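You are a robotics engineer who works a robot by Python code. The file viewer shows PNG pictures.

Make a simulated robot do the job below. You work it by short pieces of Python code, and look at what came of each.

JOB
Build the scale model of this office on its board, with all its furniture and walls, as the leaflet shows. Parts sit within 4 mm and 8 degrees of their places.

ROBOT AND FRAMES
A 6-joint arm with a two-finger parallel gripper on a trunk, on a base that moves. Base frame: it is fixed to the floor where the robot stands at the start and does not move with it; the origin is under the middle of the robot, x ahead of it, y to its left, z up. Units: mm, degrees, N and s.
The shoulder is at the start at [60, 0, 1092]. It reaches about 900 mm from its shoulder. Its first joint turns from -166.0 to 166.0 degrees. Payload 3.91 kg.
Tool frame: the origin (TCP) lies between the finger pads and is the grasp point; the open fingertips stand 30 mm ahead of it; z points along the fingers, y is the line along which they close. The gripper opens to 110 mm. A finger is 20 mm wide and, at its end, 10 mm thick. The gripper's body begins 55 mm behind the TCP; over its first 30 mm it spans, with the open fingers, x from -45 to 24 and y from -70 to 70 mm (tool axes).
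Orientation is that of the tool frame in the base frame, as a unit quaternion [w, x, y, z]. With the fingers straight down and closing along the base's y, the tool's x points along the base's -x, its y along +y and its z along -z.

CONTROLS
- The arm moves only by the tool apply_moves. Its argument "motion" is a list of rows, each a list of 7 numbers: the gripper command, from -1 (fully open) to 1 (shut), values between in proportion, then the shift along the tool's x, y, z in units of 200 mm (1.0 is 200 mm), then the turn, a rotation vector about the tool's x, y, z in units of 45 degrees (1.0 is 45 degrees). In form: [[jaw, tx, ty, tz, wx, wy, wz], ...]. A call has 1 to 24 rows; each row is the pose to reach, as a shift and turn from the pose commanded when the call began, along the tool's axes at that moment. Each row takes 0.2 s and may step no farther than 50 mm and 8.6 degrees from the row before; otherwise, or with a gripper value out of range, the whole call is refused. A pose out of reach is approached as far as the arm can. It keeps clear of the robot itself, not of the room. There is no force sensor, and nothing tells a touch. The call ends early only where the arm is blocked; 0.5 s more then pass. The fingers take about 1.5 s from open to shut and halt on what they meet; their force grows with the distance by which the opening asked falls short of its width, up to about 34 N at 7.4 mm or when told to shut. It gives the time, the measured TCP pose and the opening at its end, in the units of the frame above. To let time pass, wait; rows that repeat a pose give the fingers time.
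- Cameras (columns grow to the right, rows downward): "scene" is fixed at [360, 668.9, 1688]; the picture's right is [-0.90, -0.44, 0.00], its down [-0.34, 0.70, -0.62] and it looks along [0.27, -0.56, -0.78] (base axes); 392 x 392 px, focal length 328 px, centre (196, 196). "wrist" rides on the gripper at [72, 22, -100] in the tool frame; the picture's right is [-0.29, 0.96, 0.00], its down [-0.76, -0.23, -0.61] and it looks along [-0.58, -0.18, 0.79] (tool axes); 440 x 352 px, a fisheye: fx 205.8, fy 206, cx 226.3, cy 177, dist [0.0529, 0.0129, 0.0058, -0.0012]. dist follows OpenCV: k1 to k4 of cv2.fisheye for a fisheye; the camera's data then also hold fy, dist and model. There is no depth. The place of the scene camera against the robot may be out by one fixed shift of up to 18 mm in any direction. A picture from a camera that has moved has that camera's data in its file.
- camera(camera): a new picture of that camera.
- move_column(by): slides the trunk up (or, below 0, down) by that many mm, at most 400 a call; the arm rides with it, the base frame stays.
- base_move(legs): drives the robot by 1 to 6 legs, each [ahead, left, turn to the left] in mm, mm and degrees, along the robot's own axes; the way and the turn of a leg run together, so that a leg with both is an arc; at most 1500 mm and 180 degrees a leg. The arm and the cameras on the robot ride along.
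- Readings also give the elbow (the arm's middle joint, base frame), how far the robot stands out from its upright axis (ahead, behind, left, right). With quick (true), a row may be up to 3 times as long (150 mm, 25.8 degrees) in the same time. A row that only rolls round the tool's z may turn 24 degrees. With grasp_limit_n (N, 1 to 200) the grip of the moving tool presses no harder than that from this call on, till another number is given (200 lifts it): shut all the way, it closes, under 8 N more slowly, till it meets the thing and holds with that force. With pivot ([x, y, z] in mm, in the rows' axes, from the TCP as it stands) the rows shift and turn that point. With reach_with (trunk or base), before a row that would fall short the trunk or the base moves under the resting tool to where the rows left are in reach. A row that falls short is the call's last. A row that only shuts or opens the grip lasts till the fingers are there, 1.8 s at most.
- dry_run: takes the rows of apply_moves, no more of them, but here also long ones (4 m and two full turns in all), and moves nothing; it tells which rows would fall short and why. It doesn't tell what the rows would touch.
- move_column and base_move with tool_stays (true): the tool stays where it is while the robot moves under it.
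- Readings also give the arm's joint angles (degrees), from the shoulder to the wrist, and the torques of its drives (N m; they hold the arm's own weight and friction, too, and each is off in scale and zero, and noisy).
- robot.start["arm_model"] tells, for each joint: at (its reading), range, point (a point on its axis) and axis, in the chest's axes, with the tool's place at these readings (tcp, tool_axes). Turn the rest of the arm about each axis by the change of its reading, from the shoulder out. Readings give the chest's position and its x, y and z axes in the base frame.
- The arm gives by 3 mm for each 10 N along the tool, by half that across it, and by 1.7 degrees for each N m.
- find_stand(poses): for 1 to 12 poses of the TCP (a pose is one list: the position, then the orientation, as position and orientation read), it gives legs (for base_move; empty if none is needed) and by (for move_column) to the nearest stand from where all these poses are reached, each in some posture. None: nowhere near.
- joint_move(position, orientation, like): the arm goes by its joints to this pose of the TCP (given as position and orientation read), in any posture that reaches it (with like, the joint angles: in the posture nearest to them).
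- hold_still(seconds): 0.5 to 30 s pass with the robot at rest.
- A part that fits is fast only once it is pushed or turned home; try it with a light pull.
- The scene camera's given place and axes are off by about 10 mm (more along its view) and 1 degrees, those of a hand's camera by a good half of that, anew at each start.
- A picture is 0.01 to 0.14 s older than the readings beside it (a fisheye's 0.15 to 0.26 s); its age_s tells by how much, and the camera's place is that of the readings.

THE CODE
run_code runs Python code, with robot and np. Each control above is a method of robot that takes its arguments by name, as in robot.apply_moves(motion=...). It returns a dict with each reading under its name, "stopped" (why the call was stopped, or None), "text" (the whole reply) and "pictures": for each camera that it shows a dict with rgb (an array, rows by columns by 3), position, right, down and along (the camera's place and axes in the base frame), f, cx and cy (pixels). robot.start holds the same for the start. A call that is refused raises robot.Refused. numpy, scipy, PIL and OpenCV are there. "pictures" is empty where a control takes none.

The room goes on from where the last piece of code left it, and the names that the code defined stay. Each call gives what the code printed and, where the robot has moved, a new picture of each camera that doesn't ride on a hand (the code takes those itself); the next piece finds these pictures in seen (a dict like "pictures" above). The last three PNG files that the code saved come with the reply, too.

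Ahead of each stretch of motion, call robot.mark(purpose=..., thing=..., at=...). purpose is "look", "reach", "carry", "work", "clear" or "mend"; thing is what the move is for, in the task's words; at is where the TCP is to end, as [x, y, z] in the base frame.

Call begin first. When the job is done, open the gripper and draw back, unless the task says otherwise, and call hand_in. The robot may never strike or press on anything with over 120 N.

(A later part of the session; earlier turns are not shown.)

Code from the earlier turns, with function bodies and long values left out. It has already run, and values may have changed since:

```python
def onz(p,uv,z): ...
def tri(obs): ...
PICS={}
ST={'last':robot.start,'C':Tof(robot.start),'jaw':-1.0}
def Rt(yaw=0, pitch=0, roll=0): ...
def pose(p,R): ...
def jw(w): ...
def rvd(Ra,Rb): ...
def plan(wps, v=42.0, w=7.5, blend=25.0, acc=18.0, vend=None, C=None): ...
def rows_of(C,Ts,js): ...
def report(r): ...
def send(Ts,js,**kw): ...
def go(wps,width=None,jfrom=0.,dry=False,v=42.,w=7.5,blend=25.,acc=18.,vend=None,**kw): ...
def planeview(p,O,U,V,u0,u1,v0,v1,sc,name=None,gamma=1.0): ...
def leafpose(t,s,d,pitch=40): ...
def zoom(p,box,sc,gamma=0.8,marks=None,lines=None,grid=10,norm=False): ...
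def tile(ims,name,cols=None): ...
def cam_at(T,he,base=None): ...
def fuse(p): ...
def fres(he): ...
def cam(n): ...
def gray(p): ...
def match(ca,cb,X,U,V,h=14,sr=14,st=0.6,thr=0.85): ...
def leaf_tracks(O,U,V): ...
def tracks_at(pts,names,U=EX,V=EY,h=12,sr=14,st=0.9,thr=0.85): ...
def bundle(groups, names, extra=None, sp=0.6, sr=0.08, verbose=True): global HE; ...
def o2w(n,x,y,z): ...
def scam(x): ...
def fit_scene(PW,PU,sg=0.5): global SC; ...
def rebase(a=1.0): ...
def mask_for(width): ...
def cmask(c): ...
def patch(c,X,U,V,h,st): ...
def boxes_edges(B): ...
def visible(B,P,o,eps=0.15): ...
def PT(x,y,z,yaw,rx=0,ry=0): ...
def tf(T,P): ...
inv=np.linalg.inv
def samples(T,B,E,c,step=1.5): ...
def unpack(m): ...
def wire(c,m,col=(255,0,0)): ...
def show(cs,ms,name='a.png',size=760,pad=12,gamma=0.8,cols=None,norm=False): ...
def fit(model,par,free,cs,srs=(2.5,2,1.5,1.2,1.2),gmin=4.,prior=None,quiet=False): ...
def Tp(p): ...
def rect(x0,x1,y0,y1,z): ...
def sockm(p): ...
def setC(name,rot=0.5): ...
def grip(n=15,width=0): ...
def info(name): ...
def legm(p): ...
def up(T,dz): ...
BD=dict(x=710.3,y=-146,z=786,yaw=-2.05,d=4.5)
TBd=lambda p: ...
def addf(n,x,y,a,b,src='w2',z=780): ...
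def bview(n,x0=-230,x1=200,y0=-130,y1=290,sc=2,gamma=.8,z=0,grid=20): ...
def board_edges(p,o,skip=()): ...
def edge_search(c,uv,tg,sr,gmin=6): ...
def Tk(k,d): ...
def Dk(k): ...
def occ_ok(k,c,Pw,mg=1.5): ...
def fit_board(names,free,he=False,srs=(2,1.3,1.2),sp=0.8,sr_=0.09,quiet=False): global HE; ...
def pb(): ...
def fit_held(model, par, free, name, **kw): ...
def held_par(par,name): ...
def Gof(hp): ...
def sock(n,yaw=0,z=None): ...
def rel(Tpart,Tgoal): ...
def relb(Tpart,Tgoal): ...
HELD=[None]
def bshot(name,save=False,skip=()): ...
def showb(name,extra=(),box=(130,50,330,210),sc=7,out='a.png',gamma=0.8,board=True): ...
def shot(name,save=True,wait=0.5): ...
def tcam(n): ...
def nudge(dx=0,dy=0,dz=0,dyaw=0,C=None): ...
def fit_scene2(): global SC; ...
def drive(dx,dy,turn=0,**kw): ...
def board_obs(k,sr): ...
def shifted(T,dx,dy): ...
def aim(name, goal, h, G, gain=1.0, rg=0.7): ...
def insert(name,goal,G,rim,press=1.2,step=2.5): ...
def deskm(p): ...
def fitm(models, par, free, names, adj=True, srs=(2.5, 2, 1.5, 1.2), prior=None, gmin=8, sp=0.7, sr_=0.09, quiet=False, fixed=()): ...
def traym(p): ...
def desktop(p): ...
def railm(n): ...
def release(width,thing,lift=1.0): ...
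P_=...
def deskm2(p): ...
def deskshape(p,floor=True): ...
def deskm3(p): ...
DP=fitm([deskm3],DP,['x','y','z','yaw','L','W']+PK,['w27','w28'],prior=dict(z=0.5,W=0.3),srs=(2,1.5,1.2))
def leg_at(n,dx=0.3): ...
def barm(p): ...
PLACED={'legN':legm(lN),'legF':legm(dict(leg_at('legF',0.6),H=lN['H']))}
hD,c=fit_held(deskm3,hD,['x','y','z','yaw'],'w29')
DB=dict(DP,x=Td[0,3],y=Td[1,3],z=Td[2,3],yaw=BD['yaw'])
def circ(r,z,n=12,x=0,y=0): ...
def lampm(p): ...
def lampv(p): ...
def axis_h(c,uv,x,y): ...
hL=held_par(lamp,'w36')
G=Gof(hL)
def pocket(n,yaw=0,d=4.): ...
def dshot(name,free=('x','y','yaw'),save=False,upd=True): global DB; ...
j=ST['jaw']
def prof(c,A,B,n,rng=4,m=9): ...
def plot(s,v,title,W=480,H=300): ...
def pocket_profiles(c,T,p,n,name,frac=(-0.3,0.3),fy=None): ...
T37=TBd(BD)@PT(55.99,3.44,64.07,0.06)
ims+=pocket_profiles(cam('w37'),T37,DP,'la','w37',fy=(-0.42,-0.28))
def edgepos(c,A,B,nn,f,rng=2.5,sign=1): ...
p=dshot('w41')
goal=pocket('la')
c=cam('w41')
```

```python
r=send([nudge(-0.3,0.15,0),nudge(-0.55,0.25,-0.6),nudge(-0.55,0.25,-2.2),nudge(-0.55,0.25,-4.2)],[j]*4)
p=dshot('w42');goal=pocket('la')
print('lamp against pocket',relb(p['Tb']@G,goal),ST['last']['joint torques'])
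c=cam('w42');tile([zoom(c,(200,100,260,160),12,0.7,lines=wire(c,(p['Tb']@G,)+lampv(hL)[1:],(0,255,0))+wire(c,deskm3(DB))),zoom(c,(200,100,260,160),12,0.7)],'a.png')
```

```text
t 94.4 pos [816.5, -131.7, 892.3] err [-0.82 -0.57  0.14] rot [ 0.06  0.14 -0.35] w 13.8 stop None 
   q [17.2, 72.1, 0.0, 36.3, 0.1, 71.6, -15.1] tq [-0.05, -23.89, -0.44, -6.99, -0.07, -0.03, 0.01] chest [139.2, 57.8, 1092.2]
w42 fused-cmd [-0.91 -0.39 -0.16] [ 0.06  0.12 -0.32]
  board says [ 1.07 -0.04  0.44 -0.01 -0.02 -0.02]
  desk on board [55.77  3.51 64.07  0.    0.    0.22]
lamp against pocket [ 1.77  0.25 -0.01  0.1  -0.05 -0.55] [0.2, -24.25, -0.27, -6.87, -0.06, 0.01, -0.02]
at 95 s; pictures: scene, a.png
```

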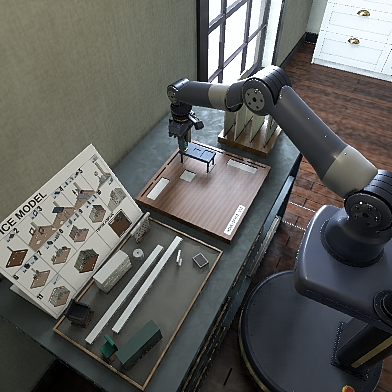

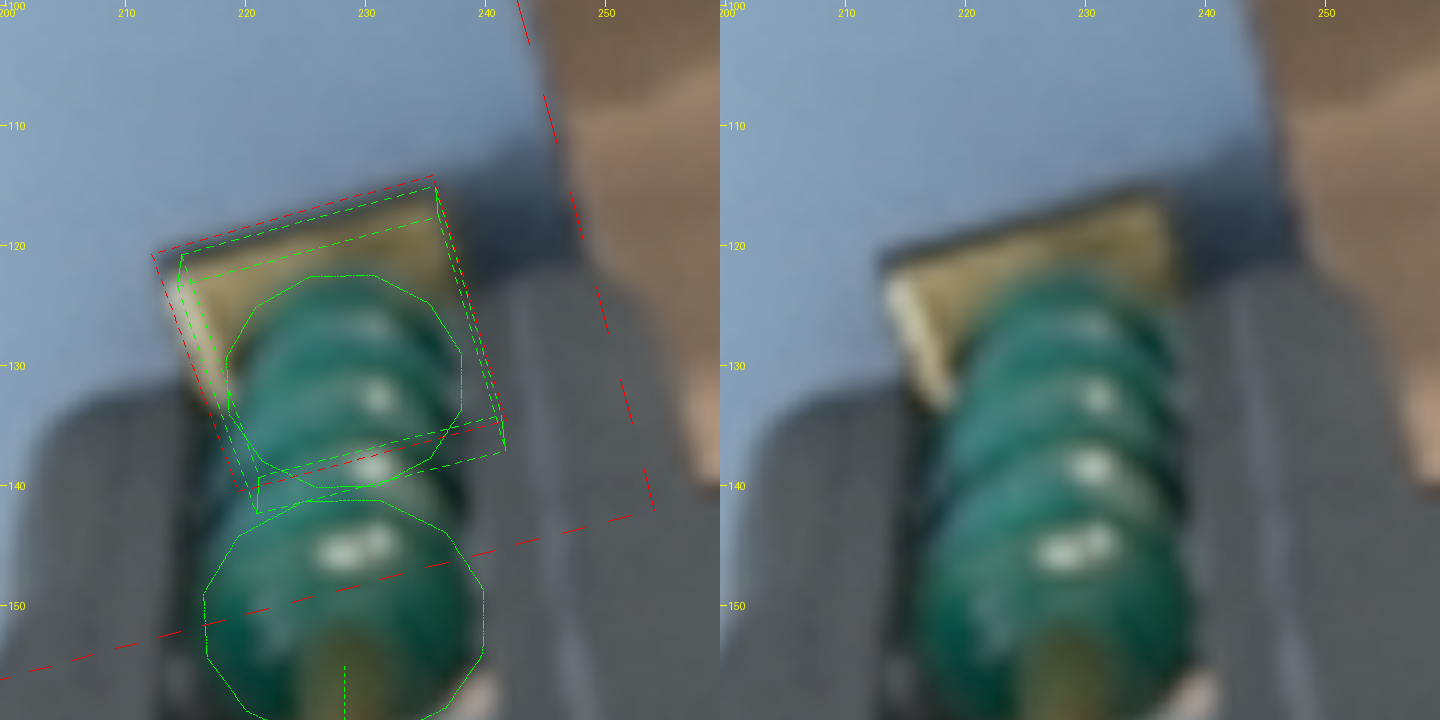

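```python
r=send([nudge(0,0,-1.2),nudge(0,0,-2.6)],[j]*2)
p=dshot('w43');goal=pocket('la')
print('lamp against pocket',relb(p['Tb']@G,goal),ST['last']['joint torques'])
c=cam('w43');tile([zoom(c,(200,100,260,160),12,0.7,lines=wire(c,(p['Tb']@G,)+lampv(hL)[1:],(0,255,0))+wire(c,deskm3(DB))),zoom(c,(200,100,260,160),12,0.7)],'a.png')
tile([zoom(PICS['w25'],(85,35,160,110),8),zoom(PICS['w26'],(45,50,135,140),6.66),zoom(PICS['w34'],(45,135,100,190),11),zoom(PICS['w6'],(80,125,130,175),12),zoom(PICS['w1'],(372,85,412,125),15),zoom(PICS['w27'],(0,0,110,110),5.4)],'b.png',3)
```

```text
t 95.5 pos [815.9, -131.5, 890.0] err [-1.42 -0.37  0.44] rot [ 0.18  0.02 -0.24] w 13.8 stop None 
   q [17.2, 72.2, 0.0, 36.3, 0.1, 71.4, -15.1] tq [0.05, -20.77, -0.35, -5.43, -0.13, 0.05, -0.03] chest [138.9, 57.9, 1092.4]
w43 fused-cmd [-0.48 -0.76  0.17] [ 0.15  0.03 -0.3 ]
  board says [ 0.98  0.06  1.56 -0.13 -0.03 -0.04]
  desk on board [56.09  3.58 64.07  0.    0.    0.32]
lamp against pocket [ 1.89 -0.18 -1.17  0.08 -0.13 -0.65] [0.18, -20.99, -0.38, -5.31, -0.04, 0.0, -0.03]
at 96 s; pictures: scene, a.png, b.png
```

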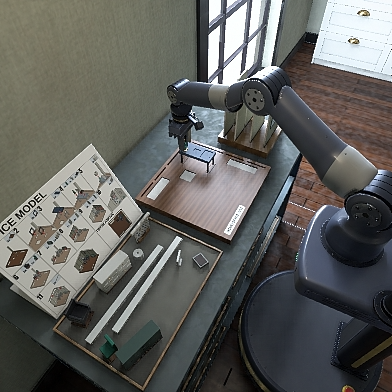

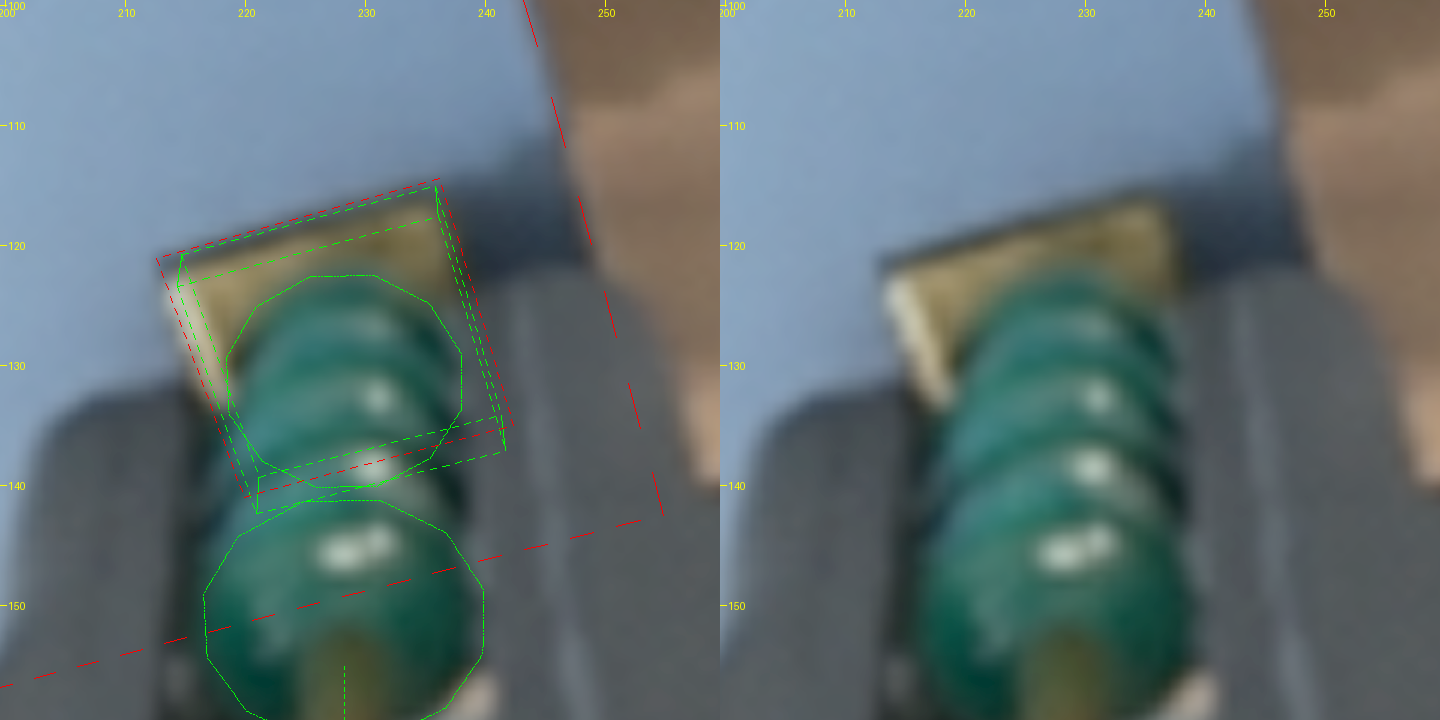

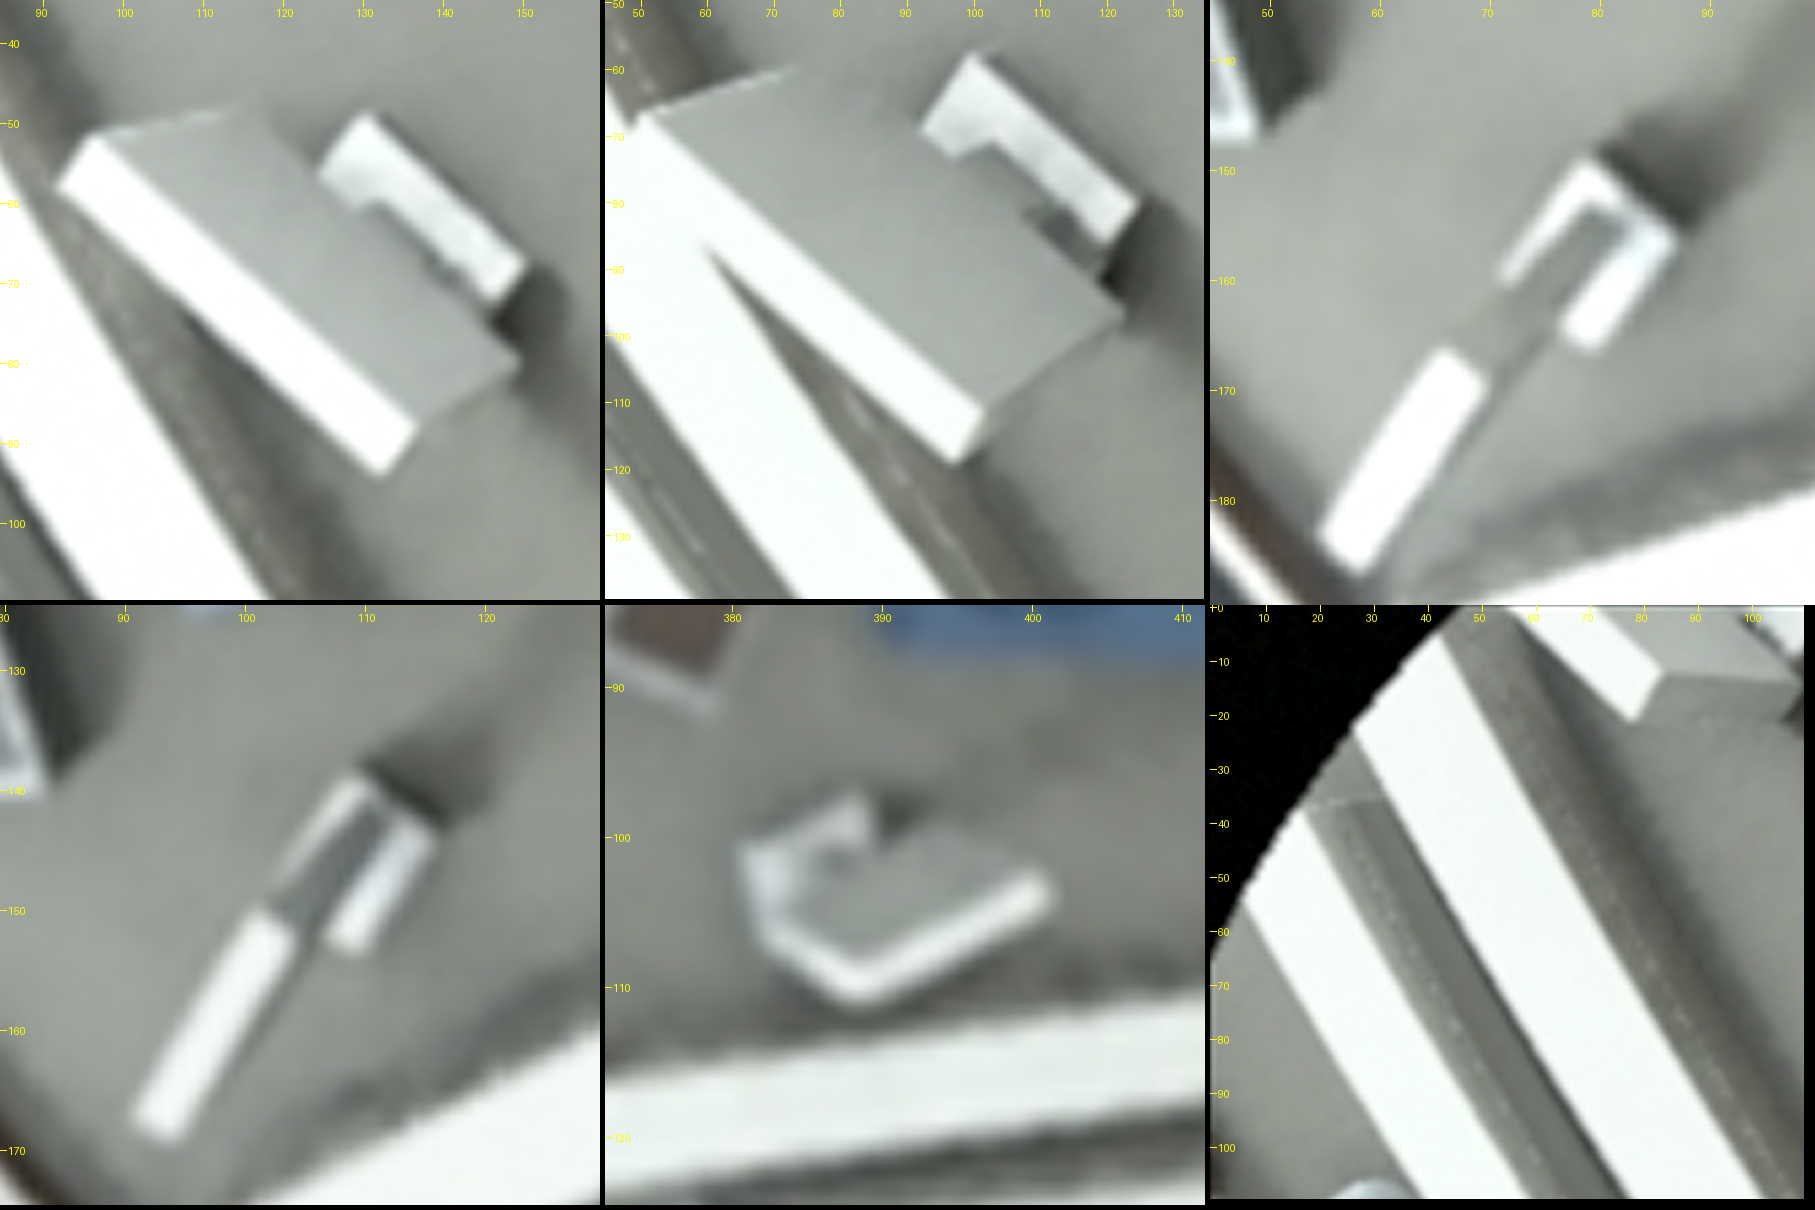

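```python
ZT=765.7
TL_=PICS['w43']['Tb']@G
setC('w43');ST['C'][2,3]-=1.6
release(28,'lamp foot',1.4)
PLACED['lamp']=(TL_,[(-8,8,-8,8,0,53)]);HELD[0]=None
print(tri([(cam('w25'),(96.5,51)),(cam('w6'),(95,169.3))]),tri([(cam('w25'),(136.8,88)),(cam('w6'),(104.3,152))]),tri([(cam('w25'),(132,94)),(cam('w6'),(101,149.5))]))
robot.mark(purpose='reach',thing='monitor',at=[630,250,820])
r=go([up(ST['C'],48),pose([745,130,925],Rt(70)),pose([690,265,870],Rt(108))],width=22,jfrom=1.0,blend=25)
p=shot('w44');info('w44')
_=fitm([traym,railm('r1'),railm('r2')],P_,[],['w44'])
```

```text
t 96.8 pos [816.5, -131.6, 889.4] err [-1.32  0.23 -1.69] rot [ 0.17  0.13 -0.07] w 27.6 stop None 
   q [17.2, 72.2, 0.0, 36.5, 0.1, 71.2, -15.1] tq [0.18, -24.62, -0.28, -6.74, -0.05, -0.03, -0.02] chest [139.2, 57.8, 1092.2]
(array([641.56, 232.69, 802.44]), [2.2, 2.2]) (array([627.68, 272.95, 805.3 ]), [1.8, 1.8]) (array([624.72, 275.88, 813.33]), [2.4, 2.4])
t 101.2 pos [686.5, 267.2, 869.6] err [-3.5  2.2 -0.4] rot [-0.03  0.16  0.07] w 21.6 stop None 
   q [-22.8, 57.6, 0.0, 71.9, 0.2, 50.6, -85.2] tq [0.62, -20.03, -0.41, -5.57, -0.07, 0.08, -0.08] chest [139.1, 59.3, 1092.2]
w44 fused-cmd [-3.06  1.98 -0.42] [0.05 0.23 0.  ]
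 res 0.15
   w44 447 [ 1.6  -0.06  0.35  0.08 -0.01  0.  ]
at 102 s; pictures: scene, w44.png
```

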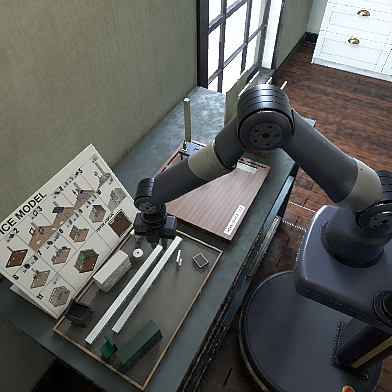

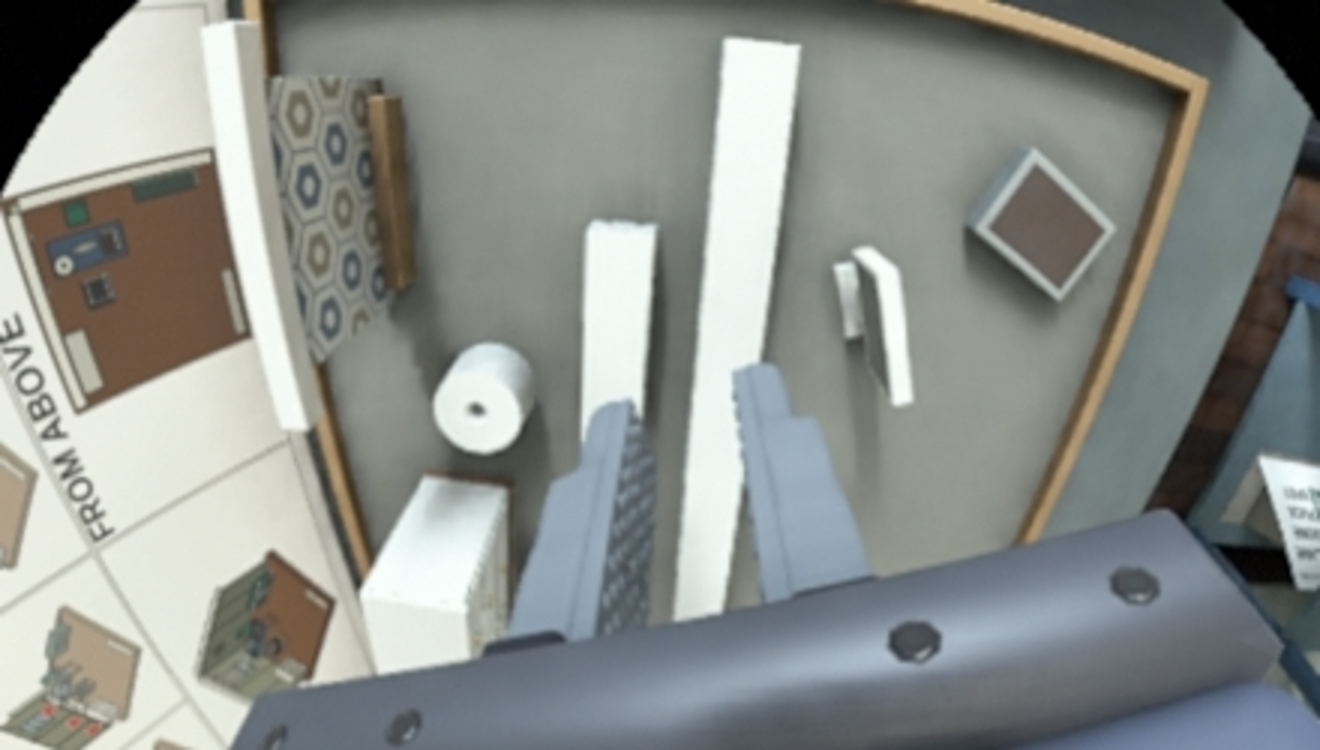

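```python
def monm(p):
    w,t=p['w']/2,p['t']/2
    B=[(-p['a']/2,p['a']/2,-p['b']/2,p['b']/2,0,p['h']),(p['ox']-w,p['ox']+w,p['o']-t,p['o']+t,p['H0'],p['H'])]
    return Tp(p),B
print(tri([(cam('w25'),(96.5,51)),(cam('w44'),(297.5,88.5))]),tri([(cam('w25'),(136.8,88)),(cam('w44'),(303.7,133.5))]),tri([(cam('w25'),(132,94)),(cam('w44'),(297.5,135))]))
print(onz(cam('w25'),[(130,48.5),(150.5,67.5),(124,56)],ZT+4))
mon=dict(x=629.5,y=253,z=ZT,yaw=108,a=23.6,b=14,h=4,w=42,t=6,ox=0,o=0,H0=13,H=40)
show(['w25','w26','w44','w34'],monm(mon),size=450,pad=6)
tile([zoom(PICS['w44'],(265,75,325,145),10,norm=True),zoom(PICS['w44'],(315,40,380,110),10,norm=True)],'b.png')
```

```text
(array([636.04, 235.27, 807.76]), [0.2, 0.2]) (array([623.59, 273.5 , 809.63]), [0.1, 0.1]) (array([629.15, 275.22, 809.98]), [0.0, 0.0])
[[629.79 241.32 769.7 ]
 [622.56 264.74 769.7 ]
 [638.15 243.64 769.7 ]]
at 102 s; pictures: a.png, b.png
```

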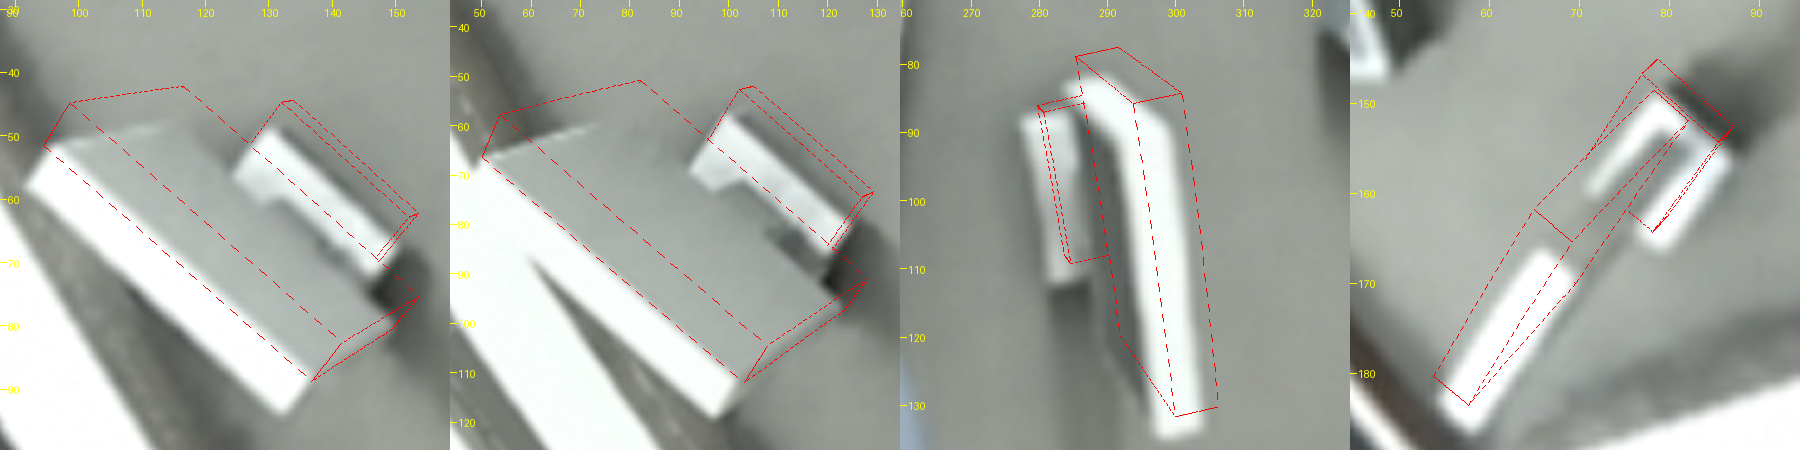

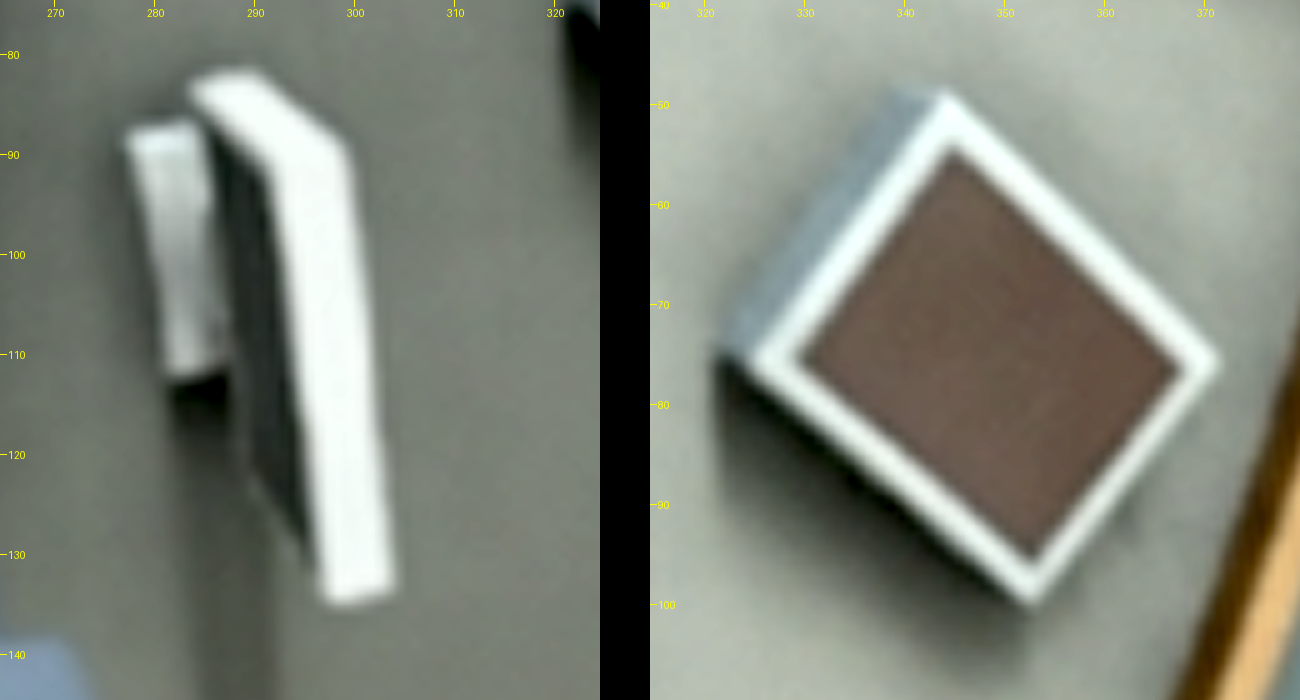

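```python
mon.update(x=632.3,y=255.2,yaw=107.5,H=43,w=41,H0=14,b=13.5,a=24)
mon=fitm([monm],mon,['x','y','yaw','a','b','w','t','ox','o','H','H0'],['w25','w26','w44','w34','w6'],adj=False,prior=dict(ox=0.3),gmin=14)
show(['w25','w26','w44','w34'],monm(mon),size=450,pad=6)
def boxm(p): return Tp(p),[(-p['a']/2,p['a']/2,-p['b']/2,p['b']/2,0,p['H'])]
print(tri([(cam('w44'),(343.8,48.5)),(cam('w6'),(68.7,141.5))]),tri([(cam('w44'),(325,75.5)),(cam('w6'),(83.5,140.3))]),tri([(cam('w44'),(352.5,100)),(cam('w6'),(76,114))]))
Q=onz(cam('w44'),[(343.8,48.5),(325,75.5),(352.5,100),(372,75.5)],779);print(Q)
d=(Q[0]+Q[1]-Q[2]-Q[3])/2;prn=dict(x=Q[:,0].mean(),y=Q[:,1].mean(),z=ZT,yaw=np.degrees(np.arctan2(d[1],d[0])),a=np.linalg.norm(d),b=np.linalg.norm(Q[0]-Q[1]),H=13.5)
prn=fitm([boxm],prn,['x','y','yaw','a','b','H'],['w44','w6','w34','w25','w1'],adj=False,gmin=14)
tile([zoom(PICS['w1'],(362,62,394,98),14,norm=True),zoom(PICS['w0'],(405,100,435,134),14,norm=True),zoom(PICS['w34'],(15,105,60,153),10,norm=True),zoom(PICS['s0'],(186,246,214,274),16,norm=True)],'b.png')
```

```text
x=632.71(0.07) y=254.52(0.08) yaw=107.05(0.16) a=24.30(0.17) b=12.69(0.13) w=39.41(0.12) t=6.12(0.08) ox=0.65(0.10) o=0.16(0.08) H=43.85(0.09) H0=16.53(0.18) res 0.32
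   w25 107 
   w26 123 
   w44 89 
   w34 57 
   w6 40 
(array([586.77, 198.51, 776.93]), [0.3, 0.3]) (array([600.48, 226.49, 776.95]), [0.3, 0.3]) (array([562.78, 246.75, 775.09]), [0.6, 0.6])
[[587.6  198.41 779.  ]
 [601.19 226.11 779.  ]
 [564.81 245.64 779.  ]
 [549.76 217.39 779.  ]]
x=574.75(0.08) y=221.83(0.09) yaw=-27.11(0.28) a=41.61(0.15) b=31.97(0.16) H=10.49(0.13) res 0.62
   w44 69 
   w6 34 
   w34 58 
   w25 62 
   w1 14
at 102 s; pictures: a.png, b.png
```

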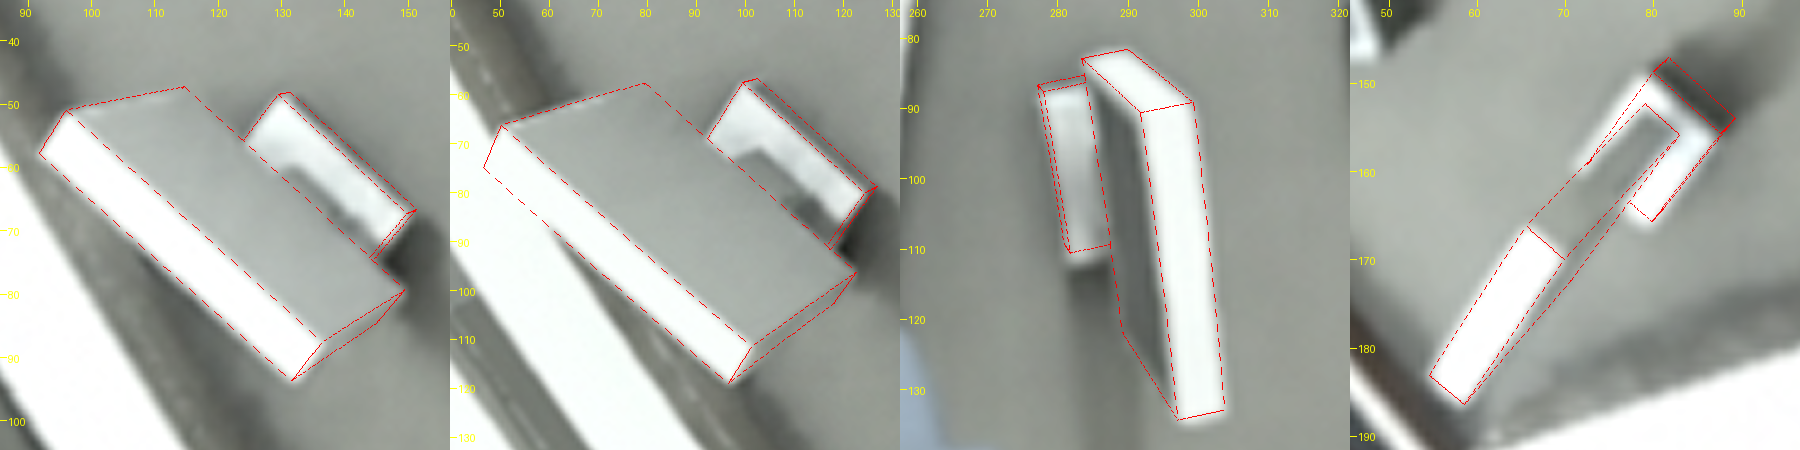

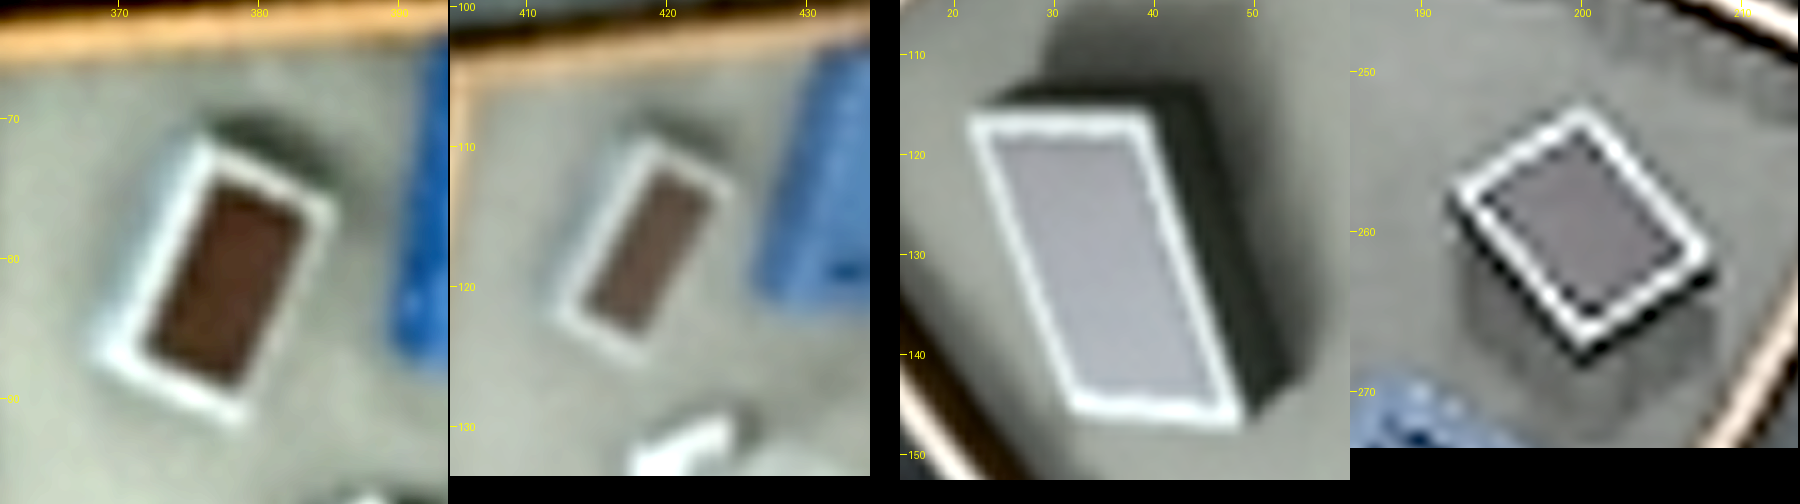

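```python
mon.update(x=632.5,y=255.1,ox=0,o=0,a=24,b=14)
setC('w44',0.7)
Rm=Rt(mon['yaw'])
r=go([pose([mon['x'],mon['y'],856],Rm),pose([mon['x'],mon['y'],821],Rm)],v=25,acc=10,blend=10,vend=2.5)
p=shot('w45',False);info('w45')
_=fitm([traym,railm('r1'),railm('r2')],P_,[],['w45']);print(p['Tb'][:3,3])
def screenm(p):
    T,B=monm(p);return T,B,list(boxes_edges(B[1:]))
m2=fitm([screenm],mon,['x','y','yaw'],['w45'],adj=False,gmin=14)
print(tf(inv(p['Tb']),Tp(m2)[:3,3]))
c=cam('w45');tile([zoom(c,(190,100,280,190),9,0.7,lines=wire(c,monm(m2))),zoom(c,(190,100,280,190),9,0.7)],'a.png')
```

```text
t 103.6 pos [632.5, 253.0, 821.2] err [ 0.  -2.1  0.2] rot [ 0.18 -0.14  0.04] w 21.6 stop None 
   q [-24.0, 57.9, 0.0, 84.3, 0.1, 37.5, -83.0] tq [0.57, -18.78, -0.21, -3.89, -0.14, -0.08, -0.04] chest [139.0, 59.4, 1092.2]
w45 fused-cmd [-0.1  -1.62  0.01] [ 0.16 -0.11 -0.05]
 res 0.22
   w45 494 [ 0.9  -0.2   0.24  0.   -0.03  0.04]
[633.3  253.28 821.25]
x=632.36(0.05) y=255.79(0.15) yaw=107.15(0.18) res 0.31
   w45 92 
[[-2.57  0.34 55.55]]
at 104 s; pictures: scene, a.png
```

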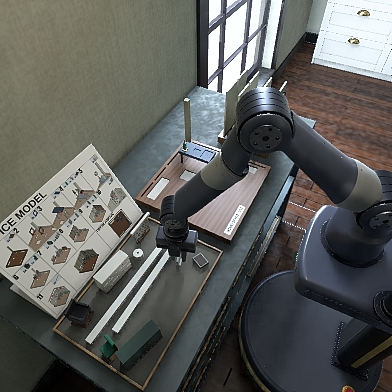

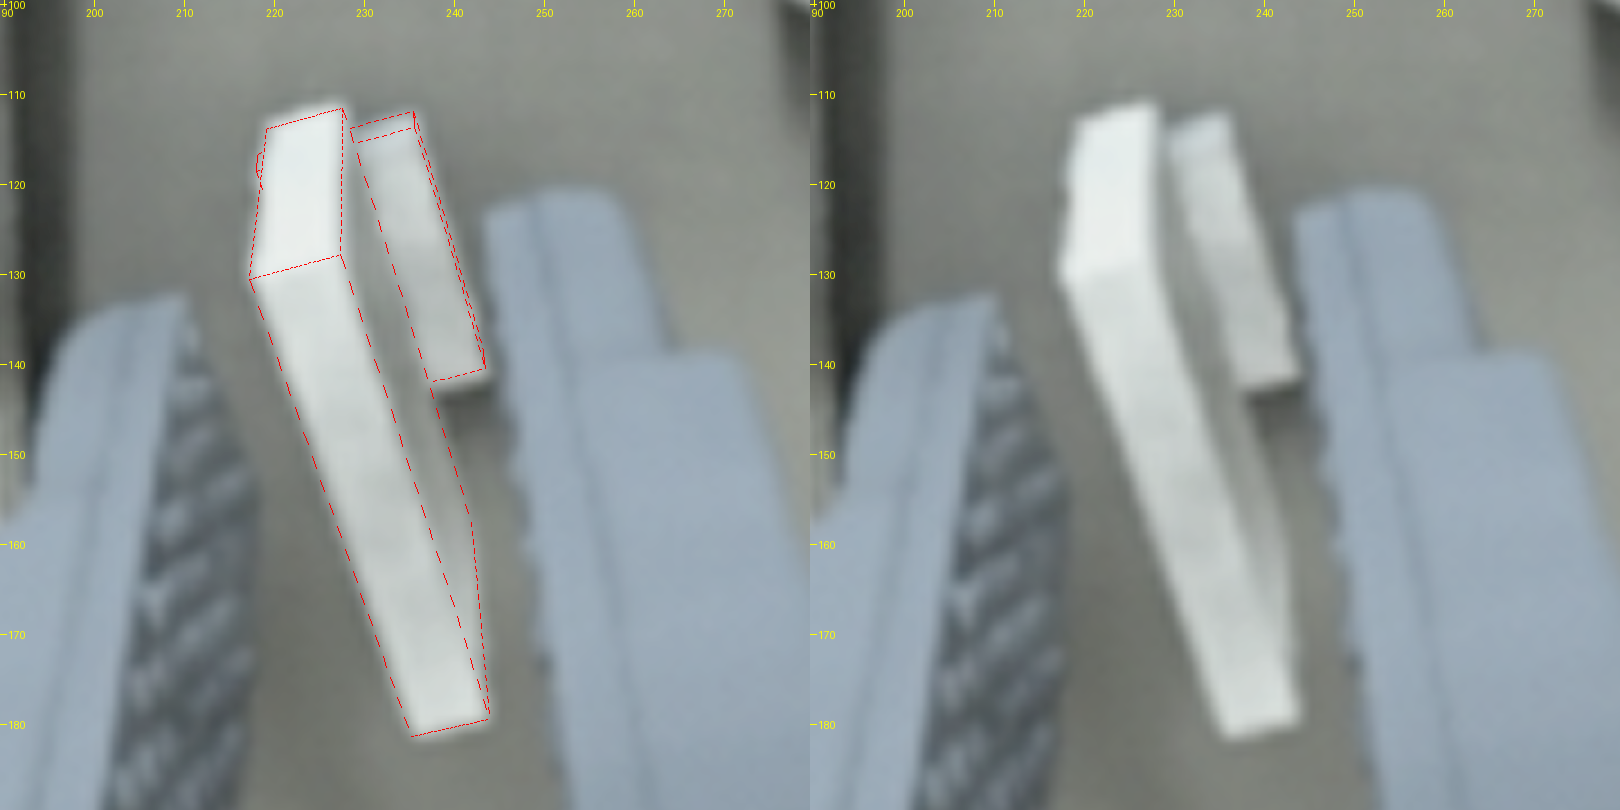

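```python
r=grip(12)
p=shot('w46',False,wait=0);info('w46')
_=fitm([traym,railm('r1'),railm('r2')],P_,[],['w46'])
hM=held_par(m2,'w46');hM.update(rx=0,ry=0);print({k:round(hM[k],2) for k in('x','y','z','yaw')})
hM,c=fit_held(screenm,hM,['x','y','yaw'],'w46')
G=Gof(hM);HELD[0]=(G,monm(hM)[1])
goal=pocket('mo');Tv=up(goal,18)@inv(G);print(Tv[:3,3])
setC('w46',0.5)
robot.mark(purpose='carry',thing='monitor',at=list((goal@inv(G))[:3,3].round()))
r=go([up(ST['C'],60),pose([705,30,935],Rt(35)),up(shifted(Tv,-8,25),14),Tv],blend=22,vend=2.5)
p=dshot('w47',('x','y','z','yaw'),True)
hM,c=fit_held(screenm,hM,['x','y','yaw'],'w47');G=Gof(hM);HELD[0]=(G,monm(hM)[1])
print('monitor against pocket',relb(p['Tb']@G,pocket('mo')))
def showd(name,m,box=(195,95,265,165),sc=11):
    c=cam(name);tile([zoom(c,box,sc,0.7,lines=wire(c,m,(0,255,0))+wire(c,deskm3(DB))),zoom(c,box,sc,0.7)],'a.png')
showd('w47',(p['Tb']@G,HELD[0][1]))
```

```text
t 105.5 pos [632.2, 252.6, 821.3] err [-0.3 -2.5  0.3] rot [-0.09  0.07  0.04] w 5.3 stop None 
   q [-24.0, 58.0, 0.0, 84.1, -0.1, 38.0, -82.9] tq [0.27, -19.31, -0.33, -4.19, -0.08, -0.02, -0.01] chest [139.0, 59.3, 1092.2]
w46 fused-cmd [-0.23 -1.82  0.05] [-0.07  0.08 -0.03]
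 res 0.22
   w46 518 [ 0.96 -0.22  0.25  0.02  0.02 -0.01]
{'x': np.float64(2.89), 'y': np.float64(-0.08), 'z': np.float64(-55.6), 'yaw': np.float64(0.15)}
x=1.85(0.40) y=-0.15(0.80) yaw=-0.48(2.53) n [24] res 0.10658581893813421
[ 768.49 -148.37  921.87]
t 110.7 pos [767.7, -147.6, 920.6] err [-0.79  0.77 -1.27] rot [-0.23  0.   -0.09] w 5.3 stop None 
   q [20.0, 62.5, 0.0, 50.9, -0.1, 66.4, -18.6] tq [-0.22, -23.09, -0.21, -6.43, -0.05, -0.09, 0.01] chest [138.7, 58.1, 1091.5]
w47 fused-cmd [-0.2   0.82 -1.45] [-0.2  -0.05 -0.05]
  board says [ 0.36 -1.01  0.26 -0.06 -0.07 -0.06]
  desk on board [56.1   3.82 63.32  0.    0.    0.61]
x=1.86(0.42) y=-0.45(0.82) yaw=-1.47(2.74) n [23] res 0.14383960493532247
monitor against pocket [ 0.27 -1.   17.57 -0.25 -0.12 -1.39]
at 111 s; pictures: scene, w47.png, a.png
```

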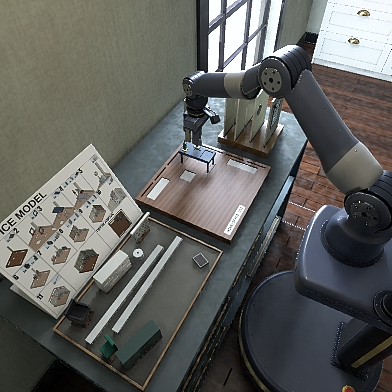

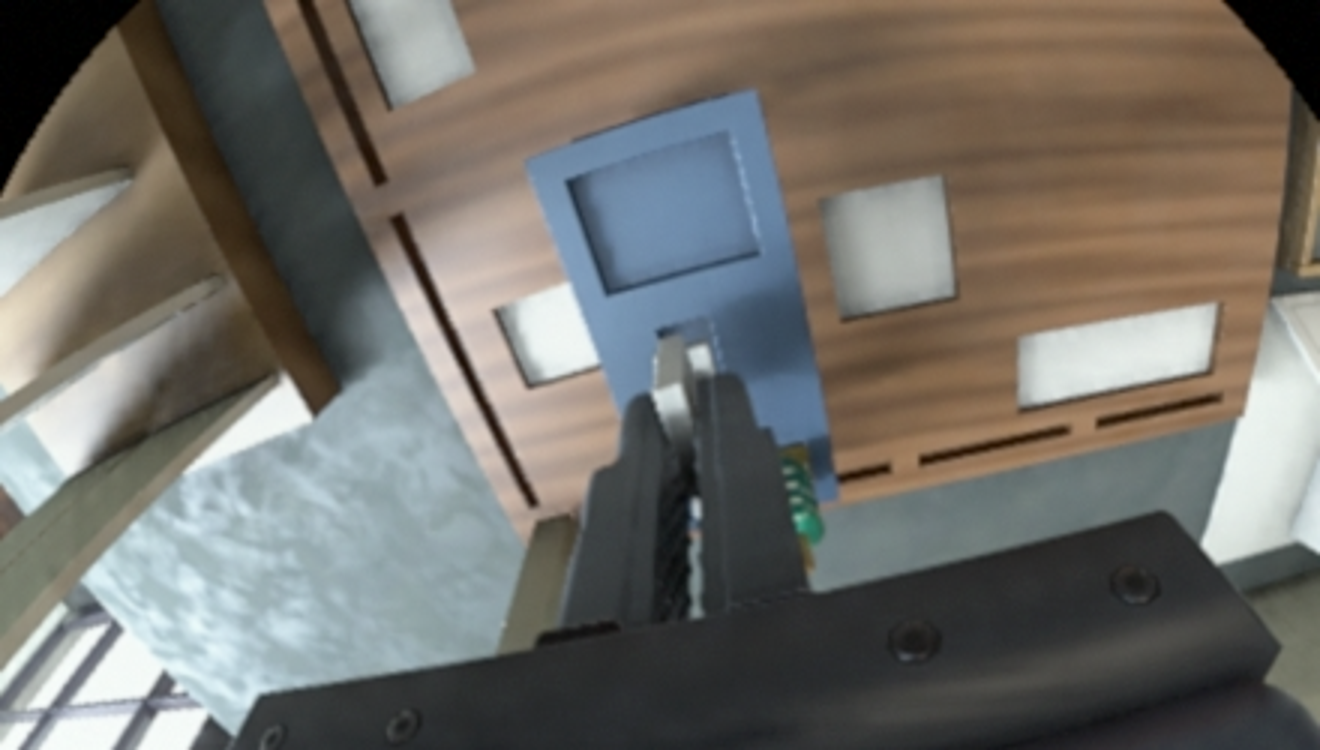

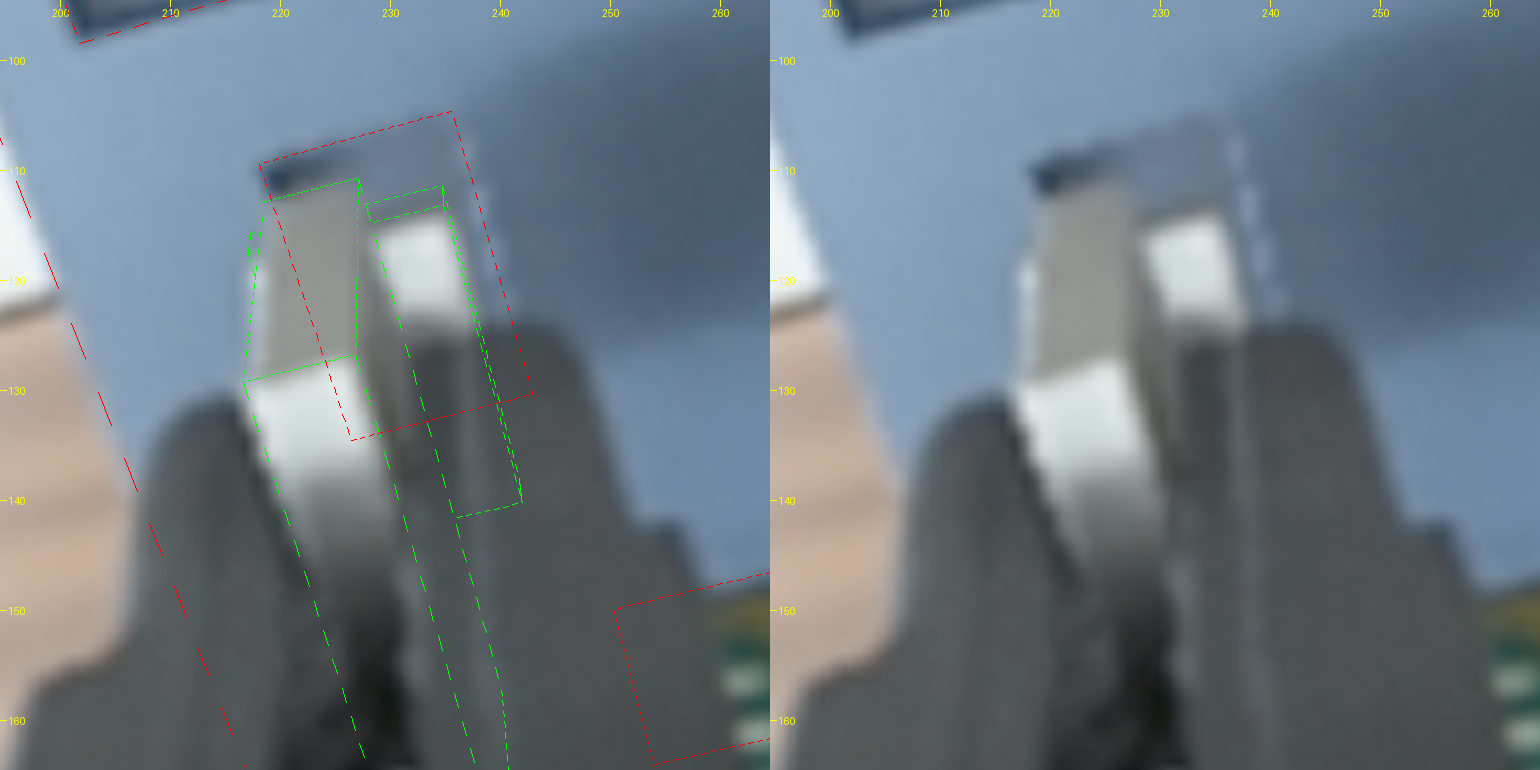

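```python
hM.update(x=2.75,y=-0.15,yaw=0,z=-55.9);G=Gof(hM);HELD[0]=(G,monm(hM)[1])
goal=pocket('mo');print(relb(PICS['w47']['Tb']@G,goal))
r=go(aim('w47',goal,6.3,G),v=5,acc=4)
p=dshot('w48');goal=pocket('mo')
print('monitor against pocket',relb(p['Tb']@G,goal),ST['last']['joint torques'])
showd('w48',(p['Tb']@G,HELD[0][1]),(205,98,250,143),17)
```

```text
[ 1.16 -0.69 17.27 -0.26 -0.12  0.08]
t 112.3 pos [764.8, -148.5, 909.2] err [-2.64 -0.69 -1.7 ] rot [ 0.27 -0.2   0.08] w 5.3 stop None 
   q [20.2, 63.2, 0.0, 51.4, 0.4, 65.4, -19.1] tq [-0.05, -22.03, -0.29, -6.68, -0.13, 0.08, 0.0] chest [138.7, 58.1, 1091.5]
w48 fused-cmd [-1.15 -0.56 -1.66] [ 0.2  -0.11  0.03]
  board says [ 0.54 -0.27  1.16 -0.14 -0.05 -0.07]
  desk on board [56.    3.62 63.32  0.    0.    0.49]
monitor against pocket [-0.6  -0.14  6.99  0.24 -0.08  0.21] [0.22, -22.74, -0.43, -6.42, -0.04, 0.0, -0.03]
at 113 s; pictures: scene, a.png
```

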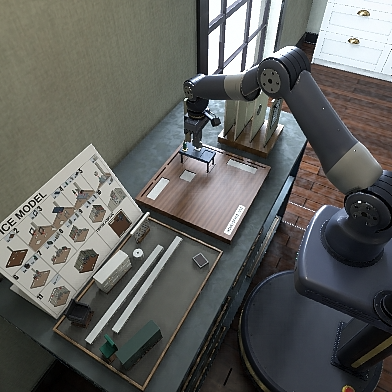

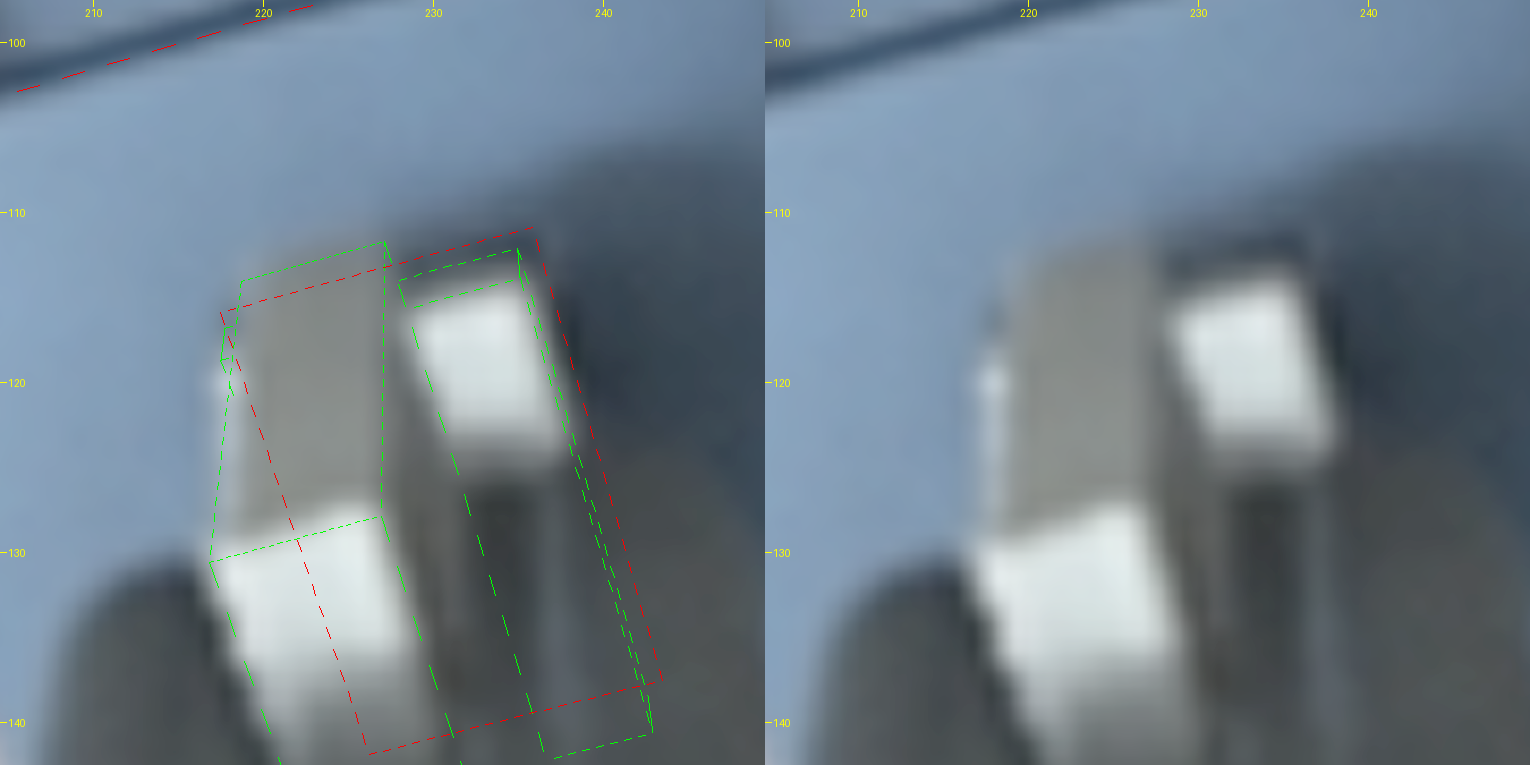

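```python
r=insert('w48',shifted(goal,0.25,-0.05),G,4,press=1.2,step=2.0)
p=dshot('w49');goal=pocket('mo')
print('monitor against pocket',relb(p['Tb']@G,goal),ST['last']['joint torques'])
showd('w49',(p['Tb']@G,HELD[0][1]),(205,98,250,143),17)
```

```text
t 114.1 pos [768.2, -148.0, 903.7] err [-0.15 -0.42  0.98] rot [ 0.33 -0.26  0.23] w 5.3 stop None 
   q [20.0, 64.0, 0.0, 51.2, 0.3, 64.9, -18.9] tq [-0.72, -20.57, -0.2, -5.32, 0.0, 0.06, 0.01] chest [138.4, 58.1, 1091.6]
w49 fused-cmd [ 0.06 -0.31  0.64] [ 0.2  -0.3   0.21]
  board says [-0.31  0.22  0.58 -0.07 -0.   -0.11]
  desk on board [56.12  3.88 63.32  0.    0.    0.44]
monitor against pocket [ 0.59  0.52  0.52  0.15 -0.15  0.25] [-0.16, -20.24, -0.39, -5.29, 0.05, 0.04, -0.05]
at 115 s; pictures: scene, a.png
```

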